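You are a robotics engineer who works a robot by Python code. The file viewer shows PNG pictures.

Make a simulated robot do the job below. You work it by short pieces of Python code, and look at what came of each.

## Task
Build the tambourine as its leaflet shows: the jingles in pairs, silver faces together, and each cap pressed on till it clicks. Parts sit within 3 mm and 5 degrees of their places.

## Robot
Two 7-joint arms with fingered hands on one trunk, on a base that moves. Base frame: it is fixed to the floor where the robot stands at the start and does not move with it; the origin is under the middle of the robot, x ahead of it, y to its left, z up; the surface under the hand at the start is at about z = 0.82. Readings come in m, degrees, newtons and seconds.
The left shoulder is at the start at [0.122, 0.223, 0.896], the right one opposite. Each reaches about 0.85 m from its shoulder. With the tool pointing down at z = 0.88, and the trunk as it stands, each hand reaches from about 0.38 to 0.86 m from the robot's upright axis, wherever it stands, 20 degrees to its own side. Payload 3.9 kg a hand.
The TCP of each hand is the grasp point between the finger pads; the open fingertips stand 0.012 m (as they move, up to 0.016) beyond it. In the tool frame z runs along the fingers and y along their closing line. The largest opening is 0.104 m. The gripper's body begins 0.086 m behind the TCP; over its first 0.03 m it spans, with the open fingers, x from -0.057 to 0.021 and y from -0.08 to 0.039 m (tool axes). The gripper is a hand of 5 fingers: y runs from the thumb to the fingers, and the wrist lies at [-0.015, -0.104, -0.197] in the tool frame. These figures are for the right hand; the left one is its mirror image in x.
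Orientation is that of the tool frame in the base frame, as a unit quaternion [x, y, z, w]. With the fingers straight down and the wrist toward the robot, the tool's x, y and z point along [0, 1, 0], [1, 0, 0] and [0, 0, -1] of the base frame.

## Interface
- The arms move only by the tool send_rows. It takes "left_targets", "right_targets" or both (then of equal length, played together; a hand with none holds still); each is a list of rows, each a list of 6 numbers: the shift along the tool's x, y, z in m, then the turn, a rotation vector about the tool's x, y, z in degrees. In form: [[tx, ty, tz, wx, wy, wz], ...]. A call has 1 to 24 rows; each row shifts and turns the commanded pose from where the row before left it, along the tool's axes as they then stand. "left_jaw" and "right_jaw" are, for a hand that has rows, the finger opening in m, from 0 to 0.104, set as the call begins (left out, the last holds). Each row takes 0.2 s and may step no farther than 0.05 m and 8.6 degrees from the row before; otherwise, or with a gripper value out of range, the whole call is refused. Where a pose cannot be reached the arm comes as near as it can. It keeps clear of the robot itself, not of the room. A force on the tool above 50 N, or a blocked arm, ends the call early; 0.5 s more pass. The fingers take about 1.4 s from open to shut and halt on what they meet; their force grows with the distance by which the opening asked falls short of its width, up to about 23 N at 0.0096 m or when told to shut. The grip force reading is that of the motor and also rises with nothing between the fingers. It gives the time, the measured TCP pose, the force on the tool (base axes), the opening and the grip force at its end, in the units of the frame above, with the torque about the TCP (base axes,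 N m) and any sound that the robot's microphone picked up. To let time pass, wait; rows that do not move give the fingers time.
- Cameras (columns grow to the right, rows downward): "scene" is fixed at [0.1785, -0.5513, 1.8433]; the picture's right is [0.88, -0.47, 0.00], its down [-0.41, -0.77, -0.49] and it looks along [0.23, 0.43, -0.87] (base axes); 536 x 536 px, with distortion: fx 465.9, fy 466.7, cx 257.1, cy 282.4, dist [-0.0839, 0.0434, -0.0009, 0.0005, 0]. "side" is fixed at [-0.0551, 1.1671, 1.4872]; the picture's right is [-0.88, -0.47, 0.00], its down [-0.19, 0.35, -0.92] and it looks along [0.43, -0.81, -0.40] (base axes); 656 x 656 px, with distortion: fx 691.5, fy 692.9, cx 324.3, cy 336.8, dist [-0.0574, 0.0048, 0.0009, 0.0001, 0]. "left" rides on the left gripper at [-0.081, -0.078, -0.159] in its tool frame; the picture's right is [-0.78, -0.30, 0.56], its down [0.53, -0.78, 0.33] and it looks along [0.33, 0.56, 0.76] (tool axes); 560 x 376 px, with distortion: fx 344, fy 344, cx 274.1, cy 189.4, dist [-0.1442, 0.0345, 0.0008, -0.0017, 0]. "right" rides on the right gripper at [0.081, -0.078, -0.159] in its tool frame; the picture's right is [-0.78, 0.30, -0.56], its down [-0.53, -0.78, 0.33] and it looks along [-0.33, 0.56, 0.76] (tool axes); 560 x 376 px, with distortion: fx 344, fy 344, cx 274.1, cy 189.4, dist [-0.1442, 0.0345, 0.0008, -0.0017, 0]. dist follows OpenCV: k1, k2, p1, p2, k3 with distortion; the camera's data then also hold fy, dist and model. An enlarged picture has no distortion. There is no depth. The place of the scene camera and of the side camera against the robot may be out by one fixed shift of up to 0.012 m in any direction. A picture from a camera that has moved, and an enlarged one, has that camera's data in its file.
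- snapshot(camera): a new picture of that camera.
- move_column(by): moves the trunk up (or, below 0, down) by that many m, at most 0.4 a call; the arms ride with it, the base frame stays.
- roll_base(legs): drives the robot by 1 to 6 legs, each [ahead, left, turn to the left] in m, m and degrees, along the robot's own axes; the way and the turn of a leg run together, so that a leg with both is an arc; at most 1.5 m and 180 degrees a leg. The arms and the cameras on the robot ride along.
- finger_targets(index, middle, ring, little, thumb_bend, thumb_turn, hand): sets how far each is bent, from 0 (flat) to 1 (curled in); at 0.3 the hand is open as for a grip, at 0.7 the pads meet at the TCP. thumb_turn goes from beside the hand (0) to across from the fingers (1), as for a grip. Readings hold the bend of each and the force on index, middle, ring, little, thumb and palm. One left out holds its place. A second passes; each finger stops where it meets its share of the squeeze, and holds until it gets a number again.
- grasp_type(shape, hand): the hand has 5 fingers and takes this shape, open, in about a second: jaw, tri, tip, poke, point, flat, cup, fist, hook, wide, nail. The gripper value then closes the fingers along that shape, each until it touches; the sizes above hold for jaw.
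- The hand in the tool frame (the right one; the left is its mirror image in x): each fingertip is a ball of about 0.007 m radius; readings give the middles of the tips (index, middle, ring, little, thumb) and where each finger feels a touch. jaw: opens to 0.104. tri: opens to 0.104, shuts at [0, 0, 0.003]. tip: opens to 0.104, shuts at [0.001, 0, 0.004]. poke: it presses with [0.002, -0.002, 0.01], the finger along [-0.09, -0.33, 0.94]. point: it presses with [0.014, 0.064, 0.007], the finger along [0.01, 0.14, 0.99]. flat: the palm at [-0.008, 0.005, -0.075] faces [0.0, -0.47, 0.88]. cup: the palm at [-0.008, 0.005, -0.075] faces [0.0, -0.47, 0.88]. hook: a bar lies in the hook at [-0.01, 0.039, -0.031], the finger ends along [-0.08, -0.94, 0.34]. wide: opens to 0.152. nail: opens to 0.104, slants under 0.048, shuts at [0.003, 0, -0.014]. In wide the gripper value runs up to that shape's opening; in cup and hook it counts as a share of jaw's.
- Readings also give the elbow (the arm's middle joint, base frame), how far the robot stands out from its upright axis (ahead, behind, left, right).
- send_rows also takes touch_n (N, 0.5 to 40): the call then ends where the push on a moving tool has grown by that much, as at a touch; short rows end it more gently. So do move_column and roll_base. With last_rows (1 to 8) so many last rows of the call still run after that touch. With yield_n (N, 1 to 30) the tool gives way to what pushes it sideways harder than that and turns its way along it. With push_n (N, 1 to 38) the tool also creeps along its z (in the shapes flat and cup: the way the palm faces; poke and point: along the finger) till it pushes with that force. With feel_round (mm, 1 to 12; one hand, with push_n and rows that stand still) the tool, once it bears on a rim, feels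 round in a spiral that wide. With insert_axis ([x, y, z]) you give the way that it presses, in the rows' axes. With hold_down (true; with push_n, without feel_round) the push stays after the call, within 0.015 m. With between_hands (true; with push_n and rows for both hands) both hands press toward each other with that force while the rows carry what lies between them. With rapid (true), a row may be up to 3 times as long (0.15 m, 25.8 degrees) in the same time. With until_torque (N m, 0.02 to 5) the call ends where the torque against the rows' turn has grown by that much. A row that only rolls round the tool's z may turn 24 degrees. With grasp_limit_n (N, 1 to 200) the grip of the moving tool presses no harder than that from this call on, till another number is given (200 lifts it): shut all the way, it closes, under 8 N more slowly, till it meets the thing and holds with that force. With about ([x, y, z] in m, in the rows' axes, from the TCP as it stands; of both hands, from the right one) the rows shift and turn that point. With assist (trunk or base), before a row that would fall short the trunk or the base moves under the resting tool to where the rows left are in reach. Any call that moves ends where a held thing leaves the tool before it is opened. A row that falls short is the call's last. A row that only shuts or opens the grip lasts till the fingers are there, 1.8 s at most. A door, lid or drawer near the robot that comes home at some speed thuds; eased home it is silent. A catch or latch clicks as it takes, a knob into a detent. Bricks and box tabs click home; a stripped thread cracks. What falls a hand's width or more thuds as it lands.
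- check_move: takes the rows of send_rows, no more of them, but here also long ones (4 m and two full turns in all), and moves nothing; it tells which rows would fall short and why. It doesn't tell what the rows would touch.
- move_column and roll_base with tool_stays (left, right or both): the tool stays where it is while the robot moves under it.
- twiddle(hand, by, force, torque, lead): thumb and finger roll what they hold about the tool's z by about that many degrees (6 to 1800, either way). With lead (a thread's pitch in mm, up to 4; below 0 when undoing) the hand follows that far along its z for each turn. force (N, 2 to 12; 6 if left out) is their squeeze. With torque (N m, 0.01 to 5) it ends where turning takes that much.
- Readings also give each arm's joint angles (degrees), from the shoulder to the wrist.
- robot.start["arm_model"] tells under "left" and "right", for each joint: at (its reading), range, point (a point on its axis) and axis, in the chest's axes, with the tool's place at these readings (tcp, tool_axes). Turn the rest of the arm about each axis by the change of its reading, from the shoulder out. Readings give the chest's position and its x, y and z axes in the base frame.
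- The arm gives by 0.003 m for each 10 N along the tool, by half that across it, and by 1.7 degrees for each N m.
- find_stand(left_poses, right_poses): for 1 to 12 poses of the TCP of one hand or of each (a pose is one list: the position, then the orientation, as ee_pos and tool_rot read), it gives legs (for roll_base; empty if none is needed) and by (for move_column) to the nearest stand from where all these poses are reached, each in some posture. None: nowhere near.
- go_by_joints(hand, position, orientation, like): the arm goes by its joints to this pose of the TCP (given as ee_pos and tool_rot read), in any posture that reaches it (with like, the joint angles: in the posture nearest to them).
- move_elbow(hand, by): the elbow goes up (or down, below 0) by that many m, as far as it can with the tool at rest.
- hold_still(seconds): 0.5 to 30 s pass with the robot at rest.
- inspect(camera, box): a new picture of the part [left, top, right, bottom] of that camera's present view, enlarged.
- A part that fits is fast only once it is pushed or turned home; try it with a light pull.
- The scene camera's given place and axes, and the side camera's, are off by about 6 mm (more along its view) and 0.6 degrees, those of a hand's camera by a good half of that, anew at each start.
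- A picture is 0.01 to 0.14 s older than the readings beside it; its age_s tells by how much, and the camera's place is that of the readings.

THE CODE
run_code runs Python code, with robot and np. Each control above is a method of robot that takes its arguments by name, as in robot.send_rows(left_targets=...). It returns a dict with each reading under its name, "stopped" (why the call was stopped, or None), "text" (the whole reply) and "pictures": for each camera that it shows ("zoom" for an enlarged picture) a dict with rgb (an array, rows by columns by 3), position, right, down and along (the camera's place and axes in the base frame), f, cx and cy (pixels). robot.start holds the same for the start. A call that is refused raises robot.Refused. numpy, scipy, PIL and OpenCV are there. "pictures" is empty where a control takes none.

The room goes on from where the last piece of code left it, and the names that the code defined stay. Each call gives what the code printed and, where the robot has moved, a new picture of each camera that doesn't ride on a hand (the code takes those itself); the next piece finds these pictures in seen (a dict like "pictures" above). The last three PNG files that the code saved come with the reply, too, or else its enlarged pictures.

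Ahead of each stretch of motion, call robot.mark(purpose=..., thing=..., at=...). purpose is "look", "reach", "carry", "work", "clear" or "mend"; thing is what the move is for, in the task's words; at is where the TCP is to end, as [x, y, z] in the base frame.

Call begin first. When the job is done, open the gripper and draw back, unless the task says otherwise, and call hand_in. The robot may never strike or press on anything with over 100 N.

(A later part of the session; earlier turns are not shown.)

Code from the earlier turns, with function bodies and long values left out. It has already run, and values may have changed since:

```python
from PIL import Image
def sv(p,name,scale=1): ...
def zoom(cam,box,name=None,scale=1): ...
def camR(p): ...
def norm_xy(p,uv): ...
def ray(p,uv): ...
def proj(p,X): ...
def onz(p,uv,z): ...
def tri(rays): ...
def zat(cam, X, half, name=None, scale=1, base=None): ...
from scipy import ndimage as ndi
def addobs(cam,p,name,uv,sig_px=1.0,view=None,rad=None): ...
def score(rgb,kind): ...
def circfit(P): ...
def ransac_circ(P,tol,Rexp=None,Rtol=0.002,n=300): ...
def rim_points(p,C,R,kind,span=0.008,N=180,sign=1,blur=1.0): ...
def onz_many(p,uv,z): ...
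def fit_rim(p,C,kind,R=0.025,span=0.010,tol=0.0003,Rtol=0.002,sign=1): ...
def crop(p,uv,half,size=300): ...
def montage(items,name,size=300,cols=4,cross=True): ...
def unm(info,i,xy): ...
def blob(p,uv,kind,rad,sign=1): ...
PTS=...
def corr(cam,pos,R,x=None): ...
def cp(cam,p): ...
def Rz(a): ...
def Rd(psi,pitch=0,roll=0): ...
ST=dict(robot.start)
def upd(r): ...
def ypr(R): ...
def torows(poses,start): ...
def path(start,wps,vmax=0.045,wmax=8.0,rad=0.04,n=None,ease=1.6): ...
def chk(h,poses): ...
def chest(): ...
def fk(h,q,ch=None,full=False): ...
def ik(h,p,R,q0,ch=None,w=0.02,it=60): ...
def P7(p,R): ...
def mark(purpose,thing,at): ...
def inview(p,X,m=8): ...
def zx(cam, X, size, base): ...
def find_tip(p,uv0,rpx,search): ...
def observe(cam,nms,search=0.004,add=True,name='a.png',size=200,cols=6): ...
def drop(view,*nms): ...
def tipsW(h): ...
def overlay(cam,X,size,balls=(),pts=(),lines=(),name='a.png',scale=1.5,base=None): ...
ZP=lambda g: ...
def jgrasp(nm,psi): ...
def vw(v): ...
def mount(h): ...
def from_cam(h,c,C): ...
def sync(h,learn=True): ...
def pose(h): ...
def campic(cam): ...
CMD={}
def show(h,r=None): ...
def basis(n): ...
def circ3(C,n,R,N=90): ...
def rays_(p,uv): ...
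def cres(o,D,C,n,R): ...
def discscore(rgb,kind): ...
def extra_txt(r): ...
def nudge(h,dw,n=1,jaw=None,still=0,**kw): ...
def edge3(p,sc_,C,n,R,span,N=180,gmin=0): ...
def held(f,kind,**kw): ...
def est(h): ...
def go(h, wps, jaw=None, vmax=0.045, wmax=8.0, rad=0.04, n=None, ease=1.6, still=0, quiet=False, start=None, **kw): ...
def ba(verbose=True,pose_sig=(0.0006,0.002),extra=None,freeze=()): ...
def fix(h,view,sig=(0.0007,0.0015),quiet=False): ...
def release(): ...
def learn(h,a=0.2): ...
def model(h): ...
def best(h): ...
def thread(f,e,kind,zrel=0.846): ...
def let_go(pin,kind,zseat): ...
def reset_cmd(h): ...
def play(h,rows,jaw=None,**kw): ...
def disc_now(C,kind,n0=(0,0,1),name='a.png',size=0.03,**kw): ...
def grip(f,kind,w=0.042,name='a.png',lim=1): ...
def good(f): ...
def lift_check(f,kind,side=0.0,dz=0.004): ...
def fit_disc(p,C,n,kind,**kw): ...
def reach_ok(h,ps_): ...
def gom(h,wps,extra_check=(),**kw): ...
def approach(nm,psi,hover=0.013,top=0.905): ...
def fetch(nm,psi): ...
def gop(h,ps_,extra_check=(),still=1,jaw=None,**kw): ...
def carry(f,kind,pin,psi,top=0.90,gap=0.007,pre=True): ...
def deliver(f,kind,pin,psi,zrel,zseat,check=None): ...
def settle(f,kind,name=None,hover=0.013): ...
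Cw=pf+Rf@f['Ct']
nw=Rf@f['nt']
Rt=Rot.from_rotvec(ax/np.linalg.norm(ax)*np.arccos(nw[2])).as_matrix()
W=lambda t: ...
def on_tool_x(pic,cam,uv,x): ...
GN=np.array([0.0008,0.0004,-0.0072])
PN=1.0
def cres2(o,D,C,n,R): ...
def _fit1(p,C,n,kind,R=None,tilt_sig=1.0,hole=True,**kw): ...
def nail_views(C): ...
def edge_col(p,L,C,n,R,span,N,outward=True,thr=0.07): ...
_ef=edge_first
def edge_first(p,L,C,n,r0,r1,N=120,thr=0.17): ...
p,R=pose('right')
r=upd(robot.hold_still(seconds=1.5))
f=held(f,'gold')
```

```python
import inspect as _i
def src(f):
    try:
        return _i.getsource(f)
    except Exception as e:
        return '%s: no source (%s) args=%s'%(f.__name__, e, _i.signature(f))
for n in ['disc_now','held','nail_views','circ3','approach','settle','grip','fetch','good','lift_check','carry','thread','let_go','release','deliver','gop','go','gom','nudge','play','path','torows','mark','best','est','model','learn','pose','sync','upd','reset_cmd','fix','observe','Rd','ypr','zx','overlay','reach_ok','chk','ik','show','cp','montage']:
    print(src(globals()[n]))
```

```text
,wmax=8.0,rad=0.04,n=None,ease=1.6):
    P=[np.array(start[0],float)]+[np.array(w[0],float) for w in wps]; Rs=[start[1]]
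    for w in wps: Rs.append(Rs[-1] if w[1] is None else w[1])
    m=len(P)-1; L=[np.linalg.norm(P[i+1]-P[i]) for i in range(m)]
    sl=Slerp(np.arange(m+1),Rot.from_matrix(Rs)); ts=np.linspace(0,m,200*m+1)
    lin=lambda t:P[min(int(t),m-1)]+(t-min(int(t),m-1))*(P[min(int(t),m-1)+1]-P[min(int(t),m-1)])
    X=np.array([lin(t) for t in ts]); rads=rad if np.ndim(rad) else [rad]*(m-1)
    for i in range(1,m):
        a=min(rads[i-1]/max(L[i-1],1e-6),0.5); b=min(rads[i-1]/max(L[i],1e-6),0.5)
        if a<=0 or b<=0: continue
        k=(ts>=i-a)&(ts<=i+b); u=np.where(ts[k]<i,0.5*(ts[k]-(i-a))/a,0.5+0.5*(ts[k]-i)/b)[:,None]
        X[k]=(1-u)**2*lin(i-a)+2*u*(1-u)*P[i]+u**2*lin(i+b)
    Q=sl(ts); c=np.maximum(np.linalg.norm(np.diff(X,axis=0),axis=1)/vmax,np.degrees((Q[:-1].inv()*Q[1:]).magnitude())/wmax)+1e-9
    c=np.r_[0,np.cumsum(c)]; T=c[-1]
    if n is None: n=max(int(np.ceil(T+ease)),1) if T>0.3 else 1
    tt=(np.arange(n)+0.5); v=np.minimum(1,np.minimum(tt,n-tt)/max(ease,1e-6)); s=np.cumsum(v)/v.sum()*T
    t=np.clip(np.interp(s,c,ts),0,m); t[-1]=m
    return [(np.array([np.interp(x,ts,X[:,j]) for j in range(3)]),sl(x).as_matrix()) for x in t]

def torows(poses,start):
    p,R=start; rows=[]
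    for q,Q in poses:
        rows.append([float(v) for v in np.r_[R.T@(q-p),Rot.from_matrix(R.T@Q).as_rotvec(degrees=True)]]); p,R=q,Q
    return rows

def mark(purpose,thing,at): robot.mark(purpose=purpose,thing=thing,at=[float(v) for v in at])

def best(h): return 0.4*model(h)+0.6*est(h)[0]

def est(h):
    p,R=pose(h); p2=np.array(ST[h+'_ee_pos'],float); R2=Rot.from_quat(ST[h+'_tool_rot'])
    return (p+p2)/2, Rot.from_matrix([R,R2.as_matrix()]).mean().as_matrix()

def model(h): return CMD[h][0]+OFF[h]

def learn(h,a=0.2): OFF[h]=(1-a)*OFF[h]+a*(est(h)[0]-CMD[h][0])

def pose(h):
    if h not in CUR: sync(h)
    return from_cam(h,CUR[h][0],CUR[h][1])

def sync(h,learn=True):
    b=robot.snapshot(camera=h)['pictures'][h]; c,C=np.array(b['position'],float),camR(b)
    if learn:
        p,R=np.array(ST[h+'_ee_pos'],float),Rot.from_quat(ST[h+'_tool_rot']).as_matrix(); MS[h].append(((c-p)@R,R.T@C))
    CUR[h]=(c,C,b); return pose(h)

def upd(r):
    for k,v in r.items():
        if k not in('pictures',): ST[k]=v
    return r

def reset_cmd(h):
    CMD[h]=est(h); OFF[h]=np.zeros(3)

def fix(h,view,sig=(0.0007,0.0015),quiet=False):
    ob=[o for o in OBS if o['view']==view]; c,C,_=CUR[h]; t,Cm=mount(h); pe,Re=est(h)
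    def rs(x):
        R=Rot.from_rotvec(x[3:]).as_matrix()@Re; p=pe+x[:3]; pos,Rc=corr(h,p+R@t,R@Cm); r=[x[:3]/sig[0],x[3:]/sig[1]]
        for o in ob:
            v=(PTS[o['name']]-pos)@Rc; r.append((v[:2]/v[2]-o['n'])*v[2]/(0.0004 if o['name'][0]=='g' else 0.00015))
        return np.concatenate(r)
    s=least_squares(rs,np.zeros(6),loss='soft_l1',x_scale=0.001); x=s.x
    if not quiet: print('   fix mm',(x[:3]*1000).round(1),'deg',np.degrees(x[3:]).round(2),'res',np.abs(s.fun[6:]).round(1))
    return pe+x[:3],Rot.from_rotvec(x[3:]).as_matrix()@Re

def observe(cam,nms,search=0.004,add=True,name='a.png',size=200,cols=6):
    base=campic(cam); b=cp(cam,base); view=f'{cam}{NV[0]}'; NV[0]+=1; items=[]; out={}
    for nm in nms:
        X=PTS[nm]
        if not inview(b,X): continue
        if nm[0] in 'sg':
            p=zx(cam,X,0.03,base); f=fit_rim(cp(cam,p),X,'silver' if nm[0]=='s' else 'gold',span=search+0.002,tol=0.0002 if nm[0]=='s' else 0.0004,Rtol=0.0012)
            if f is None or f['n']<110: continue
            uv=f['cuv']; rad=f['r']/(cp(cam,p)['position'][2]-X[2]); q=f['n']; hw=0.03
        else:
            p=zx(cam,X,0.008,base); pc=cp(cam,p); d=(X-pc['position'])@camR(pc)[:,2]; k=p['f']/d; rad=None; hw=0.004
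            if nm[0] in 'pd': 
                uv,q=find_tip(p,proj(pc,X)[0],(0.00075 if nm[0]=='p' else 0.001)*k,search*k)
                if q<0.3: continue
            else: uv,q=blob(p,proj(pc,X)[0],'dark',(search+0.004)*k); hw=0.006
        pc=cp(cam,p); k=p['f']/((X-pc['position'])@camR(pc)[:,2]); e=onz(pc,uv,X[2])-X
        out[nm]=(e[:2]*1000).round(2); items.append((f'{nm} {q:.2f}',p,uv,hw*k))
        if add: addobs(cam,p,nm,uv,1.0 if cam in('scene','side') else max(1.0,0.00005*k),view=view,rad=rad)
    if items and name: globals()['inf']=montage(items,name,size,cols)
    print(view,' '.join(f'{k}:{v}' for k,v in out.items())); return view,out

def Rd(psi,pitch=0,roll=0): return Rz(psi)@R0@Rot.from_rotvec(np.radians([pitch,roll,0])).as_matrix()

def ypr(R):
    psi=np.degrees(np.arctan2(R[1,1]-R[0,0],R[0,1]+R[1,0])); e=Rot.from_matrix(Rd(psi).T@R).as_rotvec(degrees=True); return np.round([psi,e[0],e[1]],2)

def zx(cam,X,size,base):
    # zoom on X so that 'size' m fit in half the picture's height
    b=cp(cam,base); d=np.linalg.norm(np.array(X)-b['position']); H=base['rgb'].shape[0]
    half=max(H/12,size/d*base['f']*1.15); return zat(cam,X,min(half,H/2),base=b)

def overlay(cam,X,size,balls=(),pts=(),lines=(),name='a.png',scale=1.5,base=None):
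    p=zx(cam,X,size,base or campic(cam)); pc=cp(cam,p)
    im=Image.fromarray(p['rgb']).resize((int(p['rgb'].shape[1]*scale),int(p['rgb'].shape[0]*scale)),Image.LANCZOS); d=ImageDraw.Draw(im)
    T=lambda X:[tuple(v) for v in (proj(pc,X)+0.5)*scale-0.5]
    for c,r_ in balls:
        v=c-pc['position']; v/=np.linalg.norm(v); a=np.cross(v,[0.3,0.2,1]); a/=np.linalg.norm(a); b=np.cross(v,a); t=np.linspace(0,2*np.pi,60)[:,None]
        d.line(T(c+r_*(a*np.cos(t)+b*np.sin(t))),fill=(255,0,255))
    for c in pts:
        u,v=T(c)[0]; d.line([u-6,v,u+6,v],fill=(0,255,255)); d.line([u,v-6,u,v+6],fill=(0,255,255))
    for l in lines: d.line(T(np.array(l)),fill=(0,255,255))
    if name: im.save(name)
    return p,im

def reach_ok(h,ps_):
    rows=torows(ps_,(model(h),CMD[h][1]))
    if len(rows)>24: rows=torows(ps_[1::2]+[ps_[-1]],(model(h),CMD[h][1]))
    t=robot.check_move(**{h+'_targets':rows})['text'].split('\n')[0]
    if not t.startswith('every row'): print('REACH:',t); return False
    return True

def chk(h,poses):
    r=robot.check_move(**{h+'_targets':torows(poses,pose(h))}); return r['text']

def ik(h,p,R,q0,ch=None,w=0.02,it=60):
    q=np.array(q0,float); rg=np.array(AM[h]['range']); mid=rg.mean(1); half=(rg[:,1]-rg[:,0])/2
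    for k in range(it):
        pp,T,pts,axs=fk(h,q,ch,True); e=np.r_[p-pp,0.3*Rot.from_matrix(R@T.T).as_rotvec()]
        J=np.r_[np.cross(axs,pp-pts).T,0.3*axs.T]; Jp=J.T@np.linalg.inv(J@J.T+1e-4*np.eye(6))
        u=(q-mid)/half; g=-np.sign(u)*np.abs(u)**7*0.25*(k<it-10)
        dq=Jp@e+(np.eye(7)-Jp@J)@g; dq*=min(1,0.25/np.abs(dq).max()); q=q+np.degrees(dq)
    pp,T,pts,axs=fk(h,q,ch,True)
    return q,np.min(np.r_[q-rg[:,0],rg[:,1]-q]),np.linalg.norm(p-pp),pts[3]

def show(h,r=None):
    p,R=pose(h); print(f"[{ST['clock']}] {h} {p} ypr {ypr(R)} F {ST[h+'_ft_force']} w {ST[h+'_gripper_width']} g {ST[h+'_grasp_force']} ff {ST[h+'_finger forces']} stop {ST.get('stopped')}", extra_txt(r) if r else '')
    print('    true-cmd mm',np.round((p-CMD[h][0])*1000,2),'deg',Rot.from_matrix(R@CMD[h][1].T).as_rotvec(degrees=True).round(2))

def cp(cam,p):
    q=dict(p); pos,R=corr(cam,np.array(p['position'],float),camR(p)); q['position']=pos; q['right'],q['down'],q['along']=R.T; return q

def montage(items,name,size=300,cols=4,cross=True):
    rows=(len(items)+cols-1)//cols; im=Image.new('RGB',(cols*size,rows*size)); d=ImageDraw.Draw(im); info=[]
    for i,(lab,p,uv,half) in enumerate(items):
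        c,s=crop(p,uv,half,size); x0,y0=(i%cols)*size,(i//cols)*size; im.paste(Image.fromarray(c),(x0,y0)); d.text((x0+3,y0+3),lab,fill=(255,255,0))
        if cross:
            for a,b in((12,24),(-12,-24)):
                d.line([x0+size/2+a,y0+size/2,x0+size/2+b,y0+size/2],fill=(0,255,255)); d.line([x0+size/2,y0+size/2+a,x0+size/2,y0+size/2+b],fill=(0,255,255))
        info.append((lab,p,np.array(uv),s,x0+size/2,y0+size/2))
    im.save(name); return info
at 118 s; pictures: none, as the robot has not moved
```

```python
b=robot.snapshot(camera='scene')['pictures']['scene']; Image.fromarray(b['rgb']).resize((1072,1072),Image.LANCZOS).save('a.png')
b=robot.snapshot(camera='side')['pictures']['side']; Image.fromarray(b['rgb']).resize((984,984),Image.LANCZOS).save('b.png')
b=robot.snapshot(camera='right')['pictures']['right']; Image.fromarray(b['rgb']).resize((1120,752),Image.LANCZOS).save('c.png')
print(ST['text'])
```

```text
clock: 118.0
left_ee_pos: [0.5893, 0.1344, 1.3004]
left_tool_rot: [0.707, 0.708, 0.0, 0.0]
left_ft_force: [0.3, 0.4, -0.6]
left_mean force: [0.0, -0.04, -0.01]
left_ft_torque: [0.01, -0.04, 0.0]
left_gripper_width: 0.1037
left_grasp_force: 0.1
left_shape: jaw
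left_bend: [0.3, 0.3, 0.3, 0.3, 0.3, 0.97]
left_finger forces: [0.0, 0.1, 0.1, 0.0, 0.0, 0.0]
left_fingertips: [[-0.0059, 0.0574, 0.0029], [0.0112, 0.0582, 0.0042], [0.0287, 0.0602, -0.0002], [0.0434, 0.0564, -0.0192], [0.0, -0.0594, 0.0015]]
left_joint angles: [111.1, 11.5, -43.3, 55.5, 47.9, -110.3, 28.1]
left_elbow: [0.3289, 0.2724, 1.2702]
right_ee_pos: [0.5776, -0.4597, 0.8325]
right_tool_rot: [0.889, 0.459, -0.003, -0.005]
right_ft_force: [0.2, -0.1, -0.1]
right_mean force: [0.01, 0.09, -0.33]
right_ft_torque: [0.02, 0.02, 0.01]
right_gripper_width: 0.042
right_grasp_force: 2.8
right_shape: nail
right_bend: [0.64, 0.97, 0.98, 0.99, 0.41, 1.0]
right_finger forces: [3.7, 0.1, 0.0, 0.0, 4.6, 0.0]
right_fingertips: [[0.0007, 0.0281, -0.0141], [-0.0088, -0.0048, -0.0531], [-0.0247, -0.0061, -0.0604], [-0.0362, -0.0068, -0.067], [0.0005, -0.0302, -0.0148]]
right_touch: [[-0.0009, 0.0241, -0.0073], -, -, -, [0.0022, -0.025, -0.0075]]
right_joint angles: [90.4, 58.7, -108.4, 79.7, -125.4, 53.7, -105.1]
right_elbow: [0.2116, -0.4943, 1.1398]
trunk travel left (down, up): [-0.27, 0.121]
robot x, y, heading: [0.0023, 0.0025, -0.1]
stands out: [0.665, 0.383, 0.352, 0.563]
chest position: [-0.0119, -0.0023, 1.1573]
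chest axes: [[0.9985, 0.0001, -0.0556], [0.0, 1.0, 0.0015], [0.0556, -0.0014, 0.9985]]
at 118 s; pictures: a.png, b.png, c.png
```

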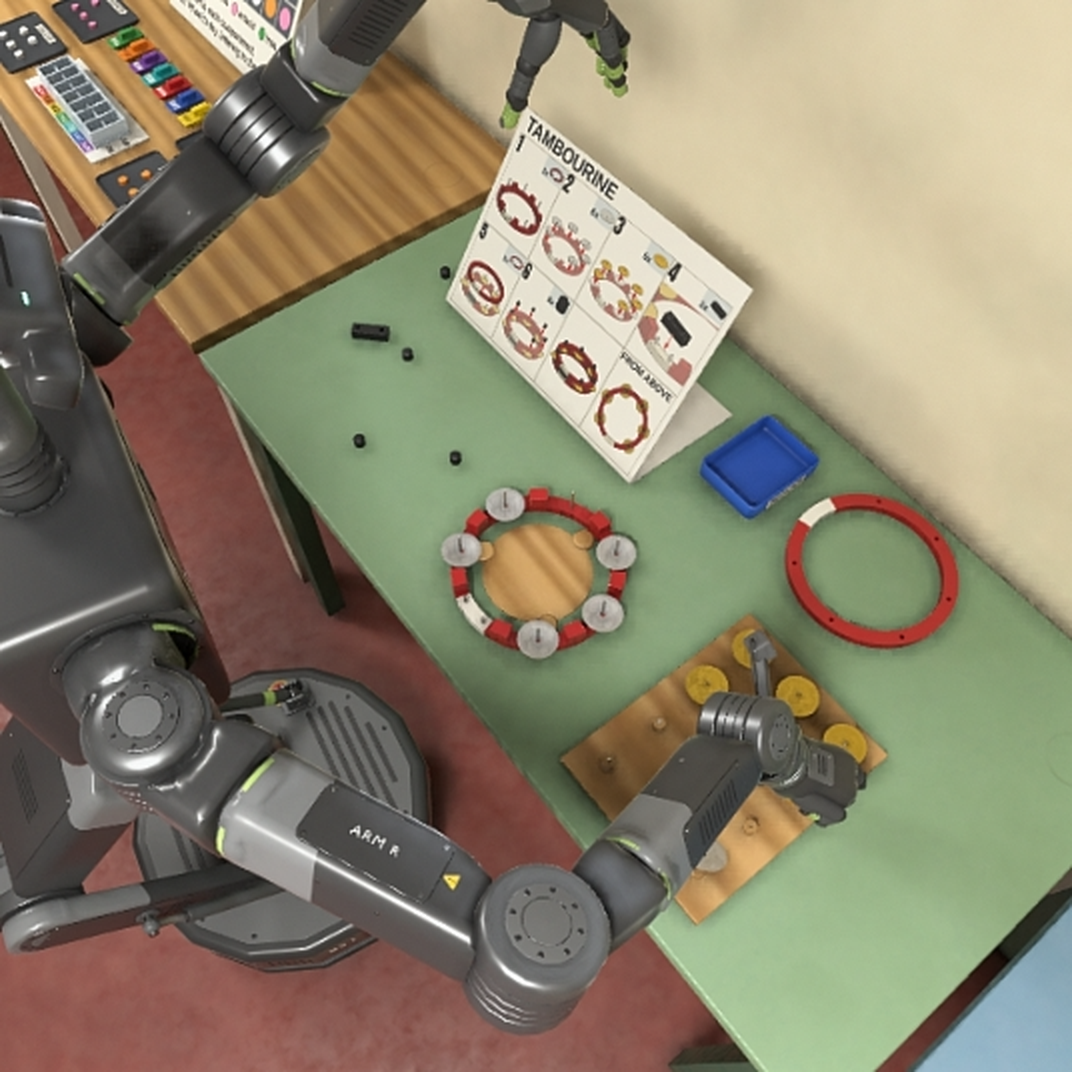

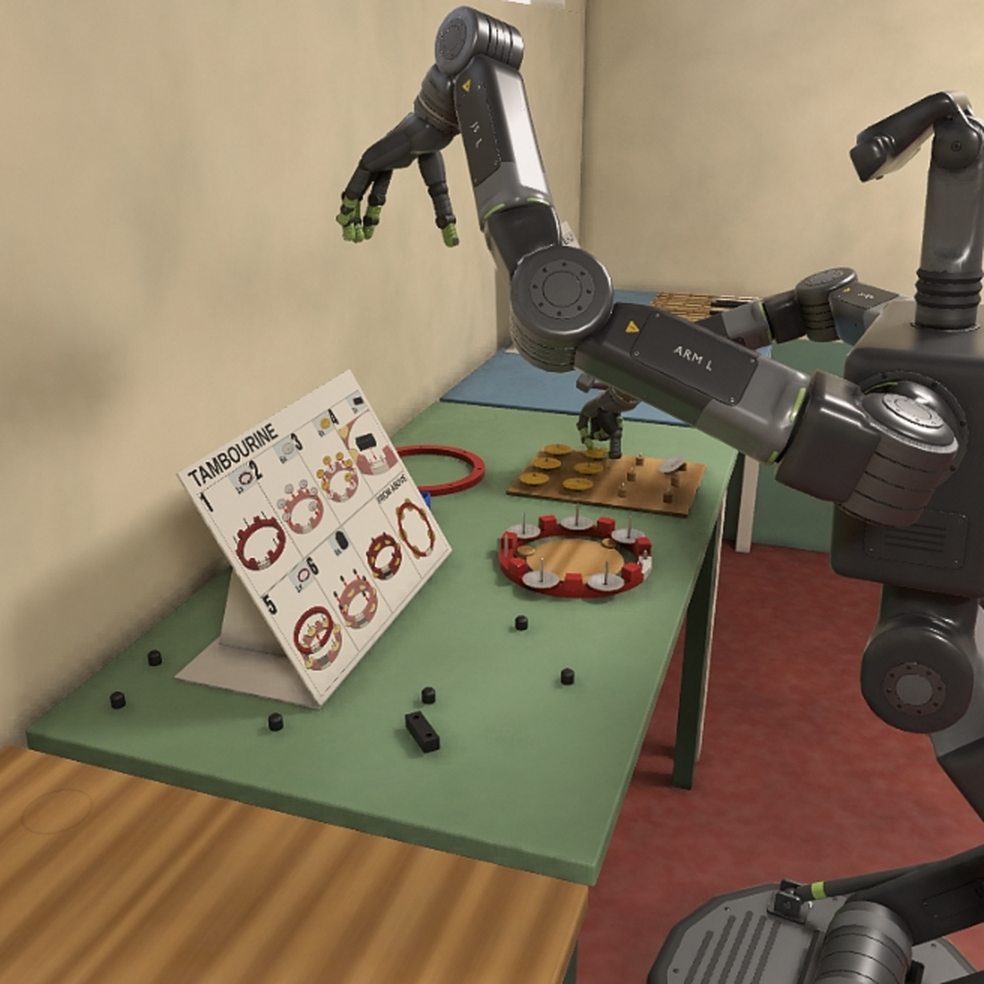

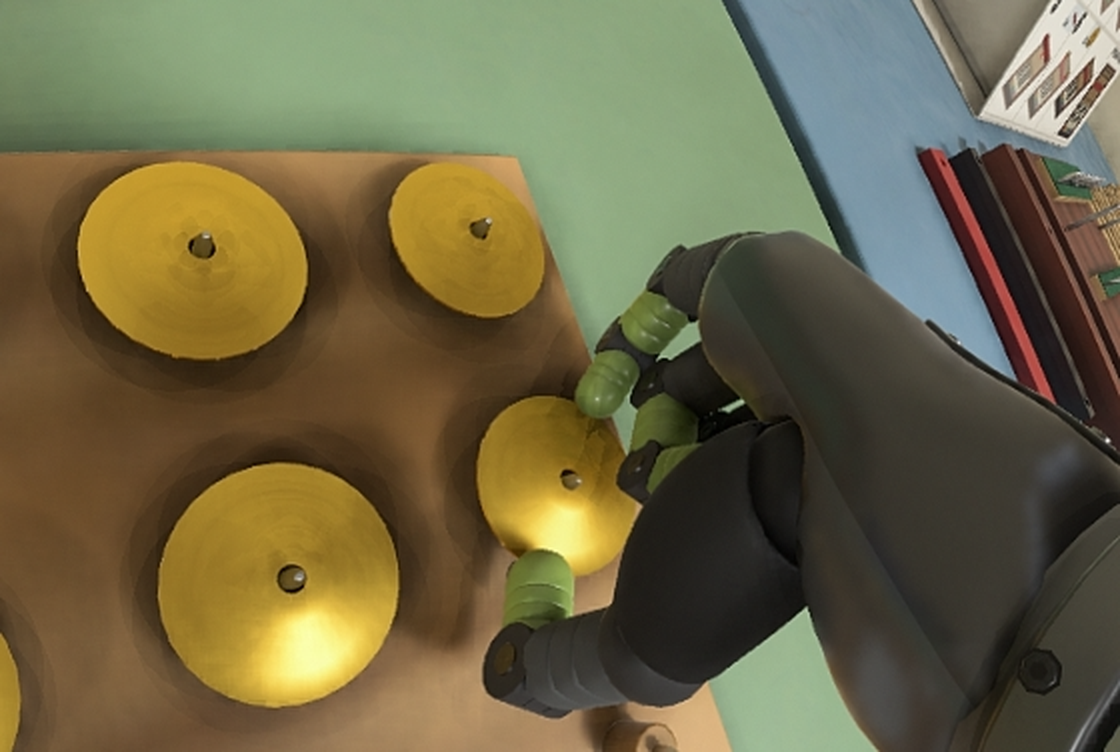

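```python
h='right'
p,R=pose(h)
f=disc_now(p+R@np.array([0.0006,0.0013,-0.0065]),'gold',name=None,hole=False)
print(PTS['g12'], (f['C']-PTS['g12'])*1000)
Rs=[]
for ps in (-50,-53,-57):
    Rg=Rt@Rd(ps,PN); g=Cw-Rg@GN
    print(ps, g, ypr(Rg), reach_ok(h,path((model(h),CMD[h][1]),[(model(h)+[0,0,0.04],None),(g+0.04*nw,Rg),(g,Rg)])))
mark('mend','gold jingle',model(h)-[0,0,0.002])
r=nudge(h,[0,0,-0.002],n=1); 
r=play(h,[[0.]*6],jaw=0.047); show(h,r)
f=disc_now(PTS['g12'],'gold',name='a.png',hole=False)
print(ST['right_fingertips'])
```

```text
disc [ 0.5797 -0.4587  0.8393] k (116, 0, None) rms 0.07 | in tool mm [ 0.6  1.3 -6.4] tilt [3.8 0.6] hole [  0.8   1.3 -10.4] depth [8.7 9.6 8. ]
[ 0.579  -0.4576  0.8379] [ 0.7366 -1.1045  1.3896]
-50 [ 0.4424 -0.4713  0.8332] [-50.25   4.24 -27.94] True
-53 [ 0.4424 -0.4712  0.8332] [-53.25   2.77 -28.07] True
-57 [ 0.4424 -0.4712  0.8331] [-57.25   0.81 -28.12] True
[119.8] right [ 0.5784 -0.4587  0.8304] ypr [-35.33   0.72  -0.02] F [0.6, -0.6, 0.0] w 0.0472 g 0.1 ff [0.1, 0.0, 0.1, 0.0, 0.0, 0.0] stop None {}
    true-cmd mm [ 0.79  1.22 -0.89] deg [-0.18 -0.21  0.17]
   disc [ 0.5795 -0.4592  0.8367] k (139, 0, None) rms 0.064 | in tool mm [ 0.2  1.1 -6.3] tilt [1.6 1.9] hole [  0.3   1.2 -10.3] depth [8.4 8.8 8.4]
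[[0.0004, 0.0307, -0.0146], [-0.0085, -0.004, -0.0492], [-0.0247, -0.0068, -0.0583], [-0.0364, -0.0081, -0.0643], [0.0007, -0.0322, -0.0133]]
at 120 s; pictures: scene, side, a.png
```

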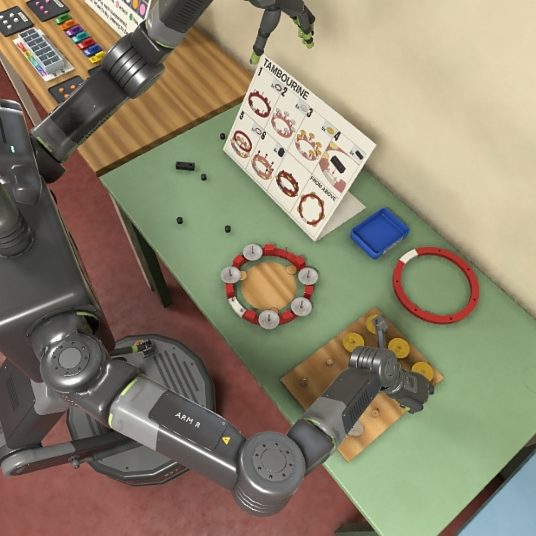

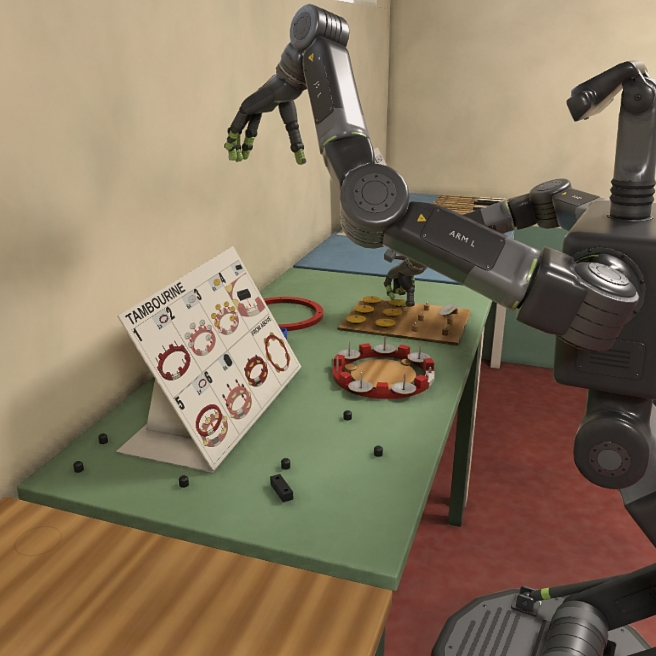

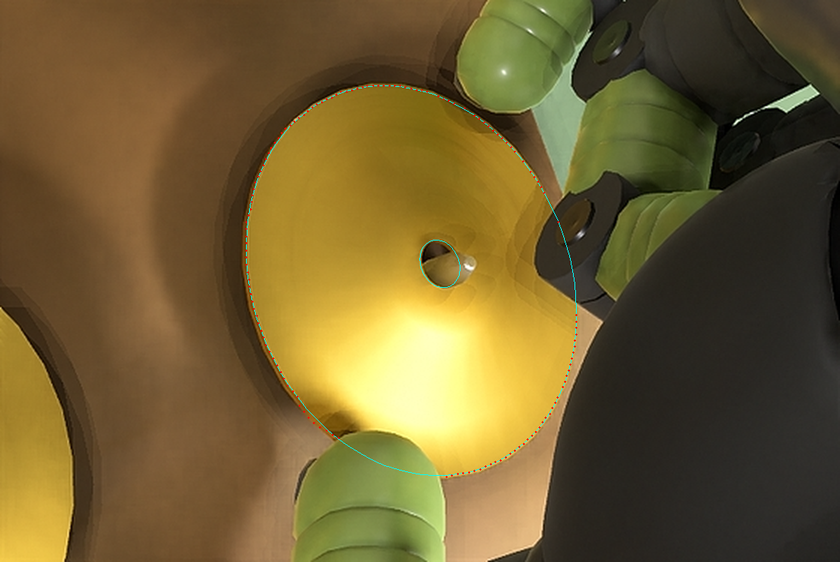

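```python
Rg=Rt@Rd(-53,PN); g=Cw-Rg@GN
mark('mend','silver jingle',g)
p=model(h); R1=CMD[h][1]; y=R1[:,1]
ps_=[(p+0.0006*y+[0,0,0.002],R1),(p+0.0006*y+[0,0,0.007],R1)]
hv=g+0.012*nw
ps_+=path(ps_[-1],[(np.r_[p[:2],0.875],R1),(g+0.045*nw,Rg),(hv,Rg)],vmax=0.03,wmax=6,rad=[0.02,0.02],ease=2.2)
r=gop(h,ps_,extra_check=[(g,Rg)])
f=disc_now(Cw,'silver',n0=nw,name='a.png',hole=False)
print('n in tool',f['nt'], 'want',Rg.T@nw, 'n world',f['n'])
nail_views(Cw)
```

```text
[122.8] right [ 0.4479 -0.466   0.8441] ypr [-53.49   2.42 -28.04] F [-0.5, -1.2, -0.5] w 0.0472 g 0.1 ff [0.0, 0.0, 0.0, 0.1, 0.0, 0.1] stop None {}
    true-cmd mm [ 1.08  2.62 -0.52] deg [-0.26 -0.22 -0.16]
    rows 13 err mm [0.1 1.5 1.3]
   disc [ 0.4472 -0.469   0.8384] k (157, 0, None) rms 0.049 | in tool mm [0.5 2.2 6.1] tilt [27.   1.6] hole [ 0.5  2.3 10.1] depth [-2.2 -3.3 -4.7]
n in tool [ 0.0007 -0.0125 -0.9999] want [ 0.     -0.0175 -0.9998] n world [0.395  0.2576 0.8818]
at 123 s; pictures: scene, side, a.png, b.png
```

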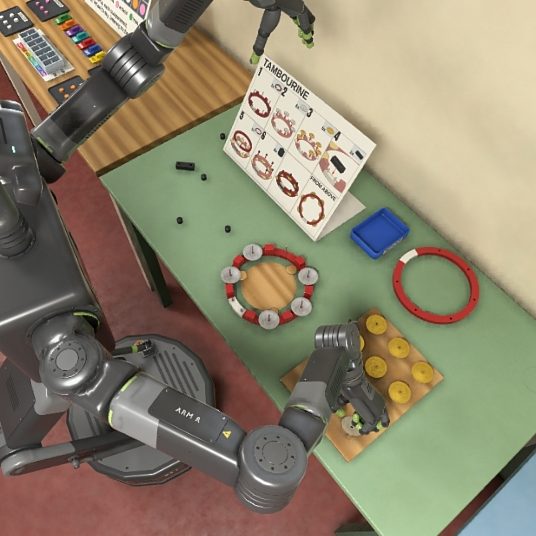

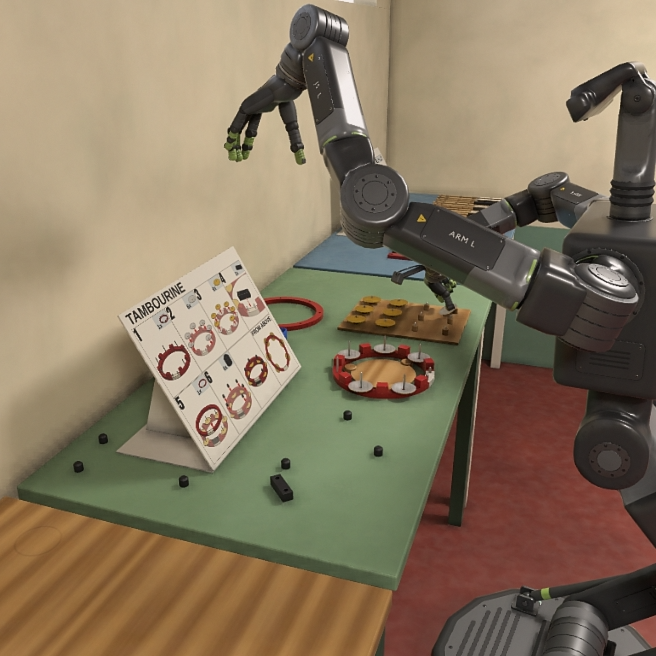

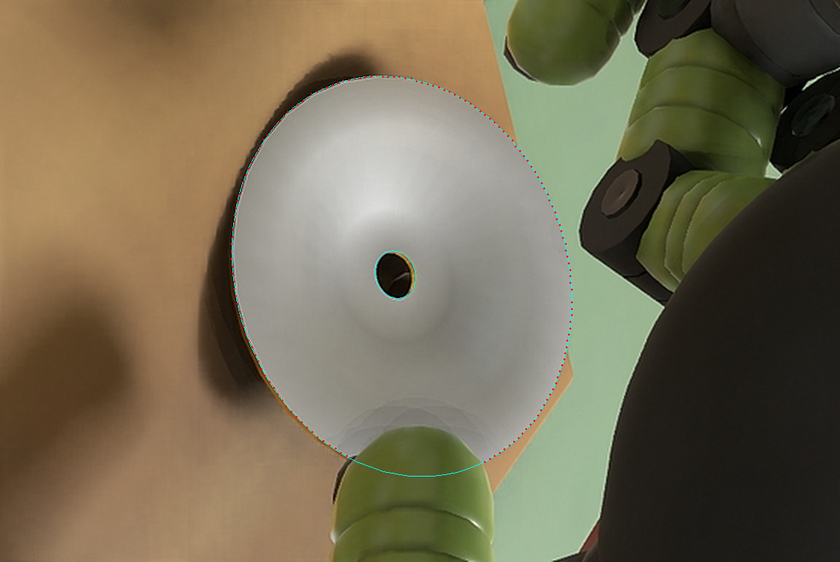

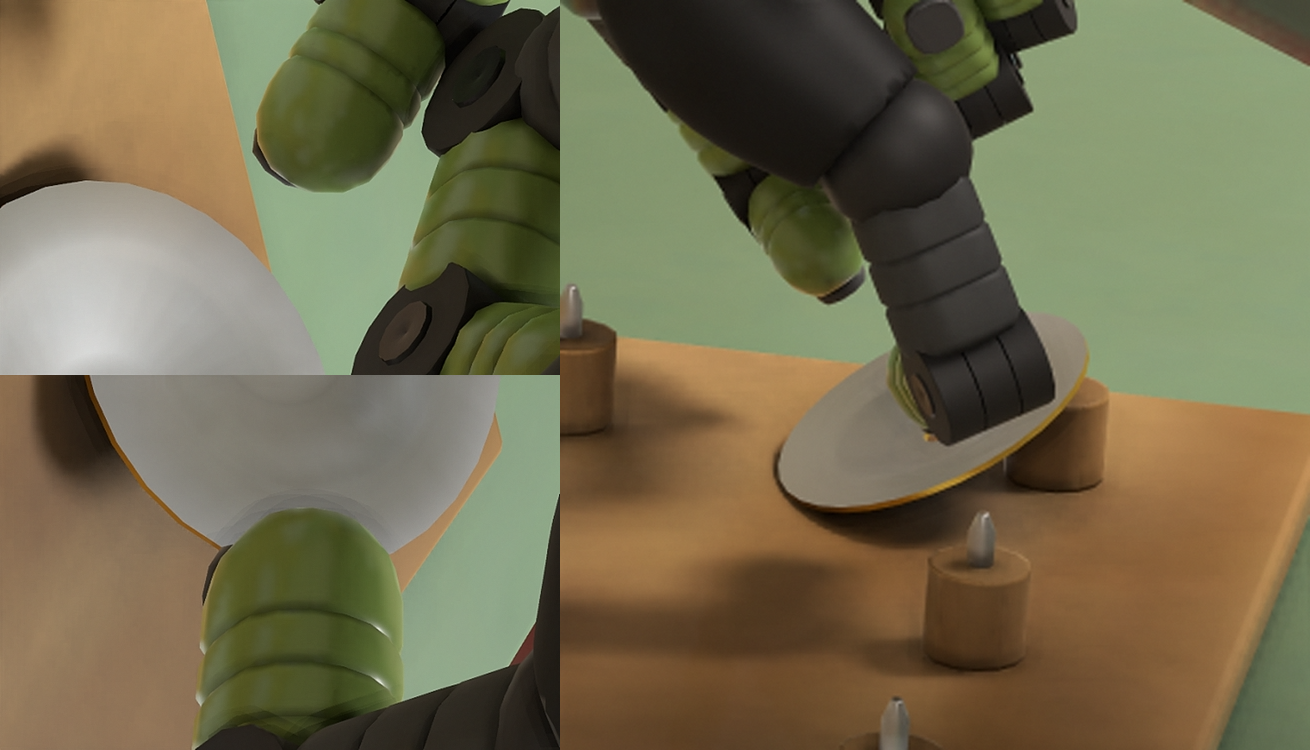

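```python
def step_to(f,G,kind,k=(0.8,0.8,1.0),n=1,name=None):
    R=CMD['right'][1]; d=R@((f['Ct']-G)*np.array(k))
    r=nudge('right',d,n=n); learn('right')
    p,R2=pose('right'); return disc_now(p+R2@(f['Ct']-R.T@d),kind,n0=R2@f['nt'],name=name,hole=False)
f=step_to(f,np.array([0.0008,0.0004,-0.0015]),'silver',n=1)
e=f['Ct']-GN
if abs(e[1])<0.0012 and abs(e[0])<0.002:
    f=step_to(f,GN,'silver',k=(0.7,0.7,1),name='a.png')
show(h); print(f['nt'])
nail_views(Cw)
```

```text
disc [ 0.4466 -0.4712  0.8404] k (151, 0, None) rms 0.05 | in tool mm [ 0.9  0.9 -1.3] tilt [27.   1.5] hole [0.9 0.9 2.7] depth [4.5 3.1 1.8]
   disc [ 0.4463 -0.4691  0.8385] k (131, 0, None) rms 0.053 | in tool mm [-0.1  0.1 -7.8] tilt [27.   1.5] hole [-0.1  0.1 -3.8] depth [10.4  8.9  7.7]
[124.1] right [ 0.4432 -0.4709  0.8316] ypr [-53.42   2.38 -28.01] F [-0.9, -1.1, -0.8] w 0.0472 g 0.1 ff [0.0, 0.0, 0.0, 0.0, 0.0, 0.0] stop None 
    true-cmd mm [ 0.85  2.51 -1.21] deg [-0.27 -0.28 -0.08]
[ 0.002  -0.0131 -0.9999]
at 124 s; pictures: scene, side, a.png, b.png
```

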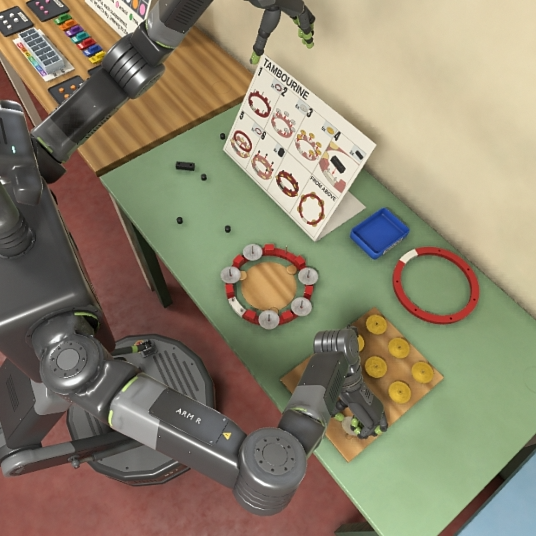

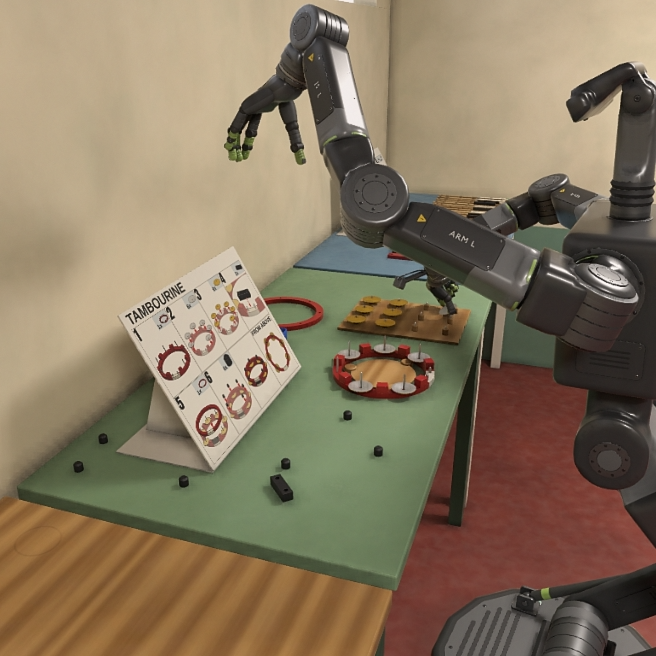

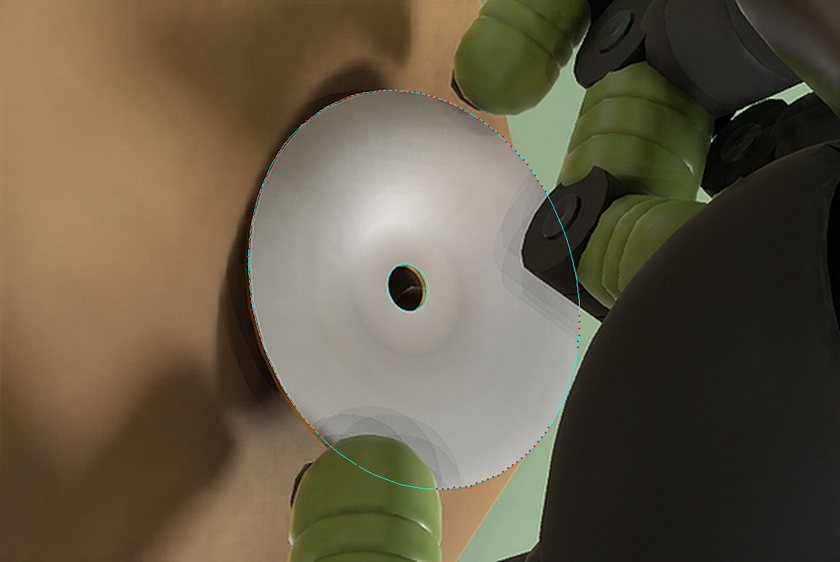

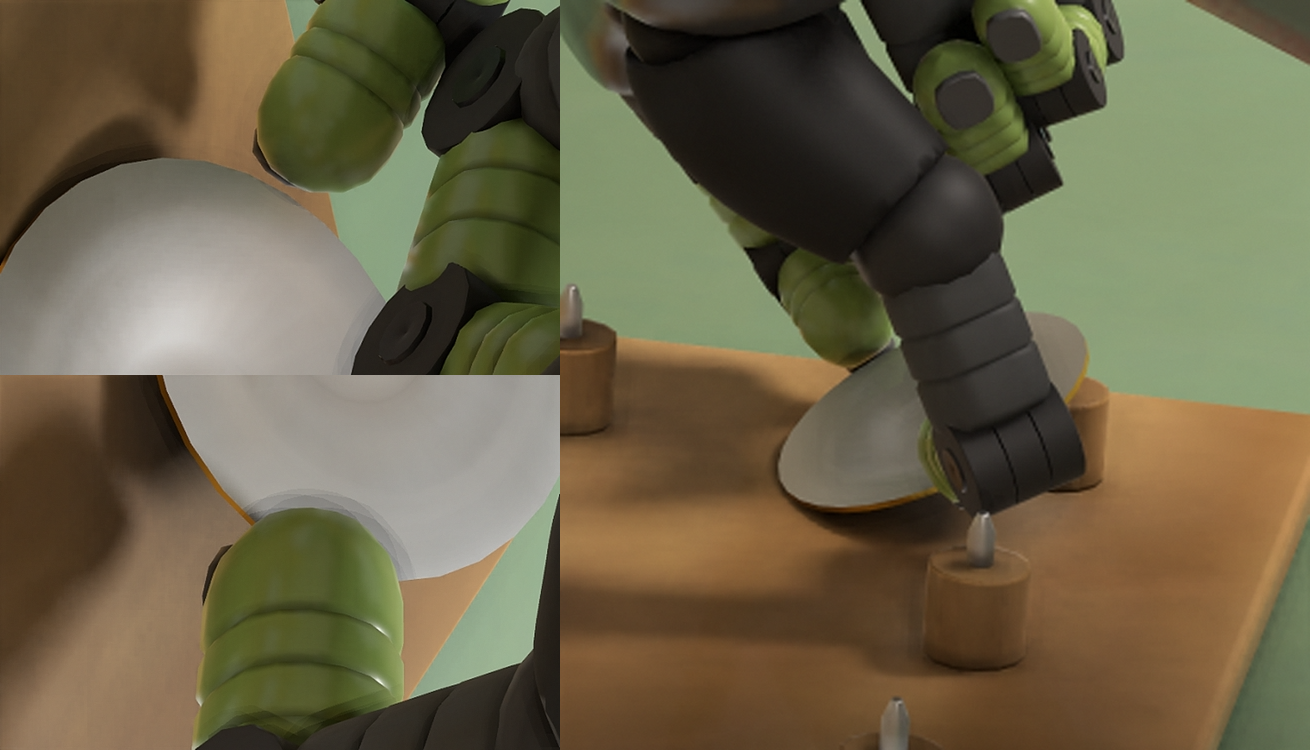

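```python
r=play(h,[[0.]*6],jaw=0.036,grasp_limit_n=3); show(h,r); print(ST['right_touch'])
f=held(f,'silver',name=None,hole=False); print(f['nt'])
if ST['right_finger forces'][0]>1.5 and ST['right_finger forces'][4]>1.5 and ST['right_gripper_width']>0.039:
    r=nudge(h,np.array([0.001,0.0007,0.005]),n=3); show(h,r); print(ST['right_touch'])
    f=held(f,'silver',name='a.png',hole=True); print(f['nt'])
    nail_views(Cw)
```

```text
[125.0] right [ 0.4439 -0.4723  0.8331] ypr [-53.39   2.41 -28.1 ] F [0.4, 1.3, 0.4] w 0.0419 g 2.5 ff [3.8, 0.0, 0.1, 0.1, 4.5, 0.0] stop None {'right_touch': [[-0.0002, 0.0249, -0.007], None, None, None, [0.0025, -0.0255, -0.0084]]}
    true-cmd mm [1.53 1.13 0.29] deg [-0.3  -0.18 -0.06]
[[-0.0002, 0.0249, -0.007], None, None, None, [0.0025, -0.0255, -0.0084]]
   disc [ 0.4473 -0.4707  0.8393] k (126, 0, None) rms 0.057 | in tool mm [ 0.3  0.5 -7.3] tilt [27.   2.7] hole [ 0.3  0.4 -3.3] depth [9.4 7.9 7.6]
[ 0.0012  0.0073 -1.    ]
[126.0] right [ 0.4428 -0.471   0.8375] ypr [-53.46   2.36 -28.14] F [0.7, 0.2, -1.1] w 0.0414 g 2.4 ff [4.0, 0.1, 0.1, 0.0, 6.8, 0.1] stop None {'right_touch': [[-0.0002, 0.0238, -0.0073], None, None, None, [0.0005, -0.0245, -0.0077]]}
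    true-cmd mm [-0.6   1.78 -0.25] deg [-0.36 -0.18 -0.11]
[[-0.0002, 0.0238, -0.0073], None, None, None, [0.0005, -0.0245, -0.0077]]
   disc [ 0.4458 -0.4695  0.8438] k (136, 56, -0.07) rms 0.052 | in tool mm [ 0.   0.3 -7.1] tilt [22.3  2.9] hole [ 0.4  0.3 -3.1] depth [10.1  7.4  7.8]
[-0.0917  0.0103 -0.9957]
at 126 s; pictures: scene, side, a.png, b.png
```

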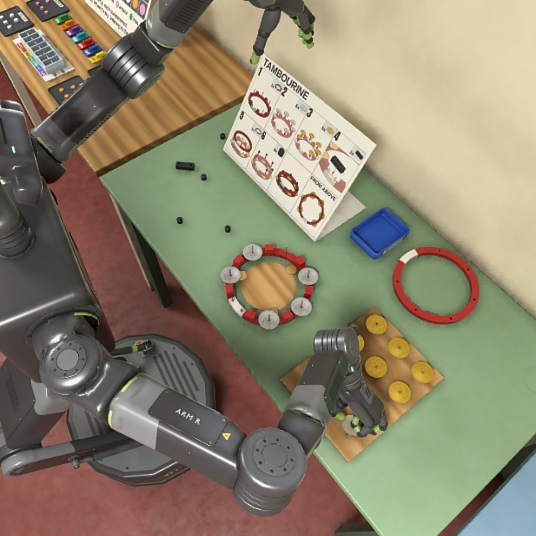

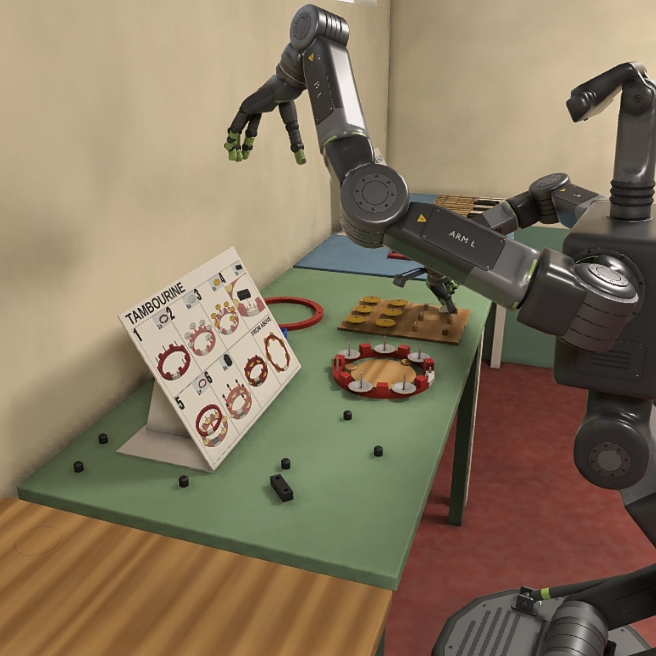

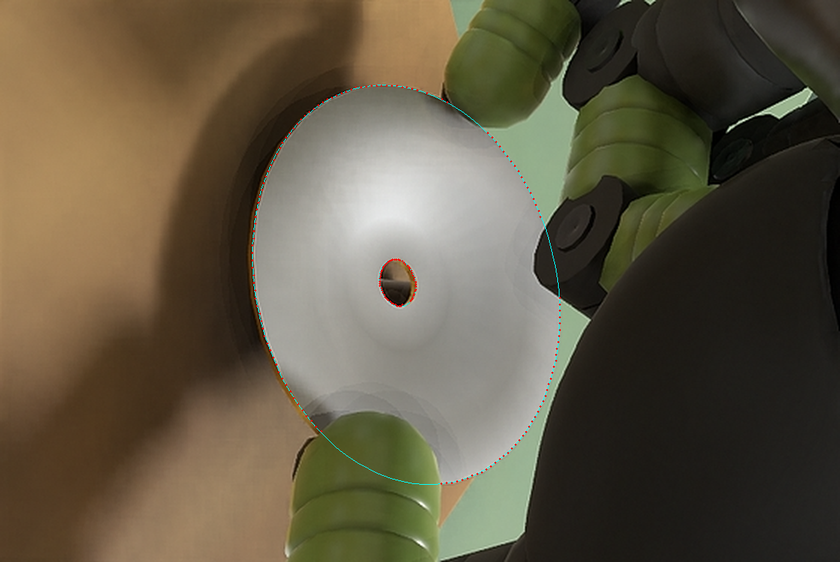

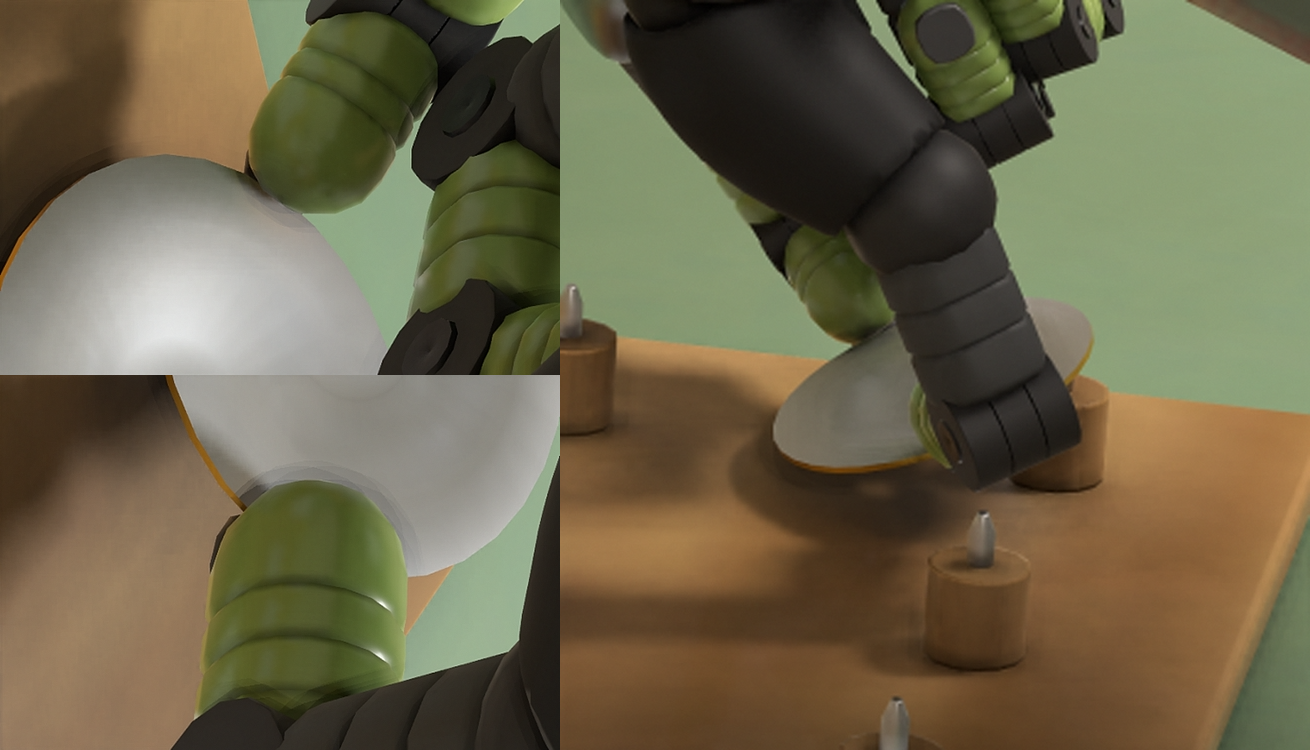

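```python
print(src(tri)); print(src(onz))
sc=cp('scene',campic('scene')); sd=cp('side',campic('side'))
LF=[]
for a,b in (((528,111),(176,474)),((752,291),(349,370)),((633,481),(452,552)),((446,298),(320,707))):
    X=tri([(sc,(np.array(a)+0.5)/2-0.5),(sd,(np.array(b)+0.5)/1.5-0.5)]); print(X); LF.append(X[0] if isinstance(X,tuple) else X)
f=held(f,'silver',name=None); print(f['nt'])
```

```text
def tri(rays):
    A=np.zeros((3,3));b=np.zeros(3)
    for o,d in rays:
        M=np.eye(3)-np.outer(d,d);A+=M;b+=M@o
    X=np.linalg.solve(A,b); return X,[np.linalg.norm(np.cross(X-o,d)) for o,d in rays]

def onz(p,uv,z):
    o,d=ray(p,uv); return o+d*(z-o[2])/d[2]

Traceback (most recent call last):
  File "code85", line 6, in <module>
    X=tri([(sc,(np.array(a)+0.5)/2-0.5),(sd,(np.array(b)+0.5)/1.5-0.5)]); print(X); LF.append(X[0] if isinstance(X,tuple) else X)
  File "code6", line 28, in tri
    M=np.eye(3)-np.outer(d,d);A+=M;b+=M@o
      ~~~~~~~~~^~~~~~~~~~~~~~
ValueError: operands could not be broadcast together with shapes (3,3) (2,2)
at 126 s; pictures: none, as the robot has not moved
```

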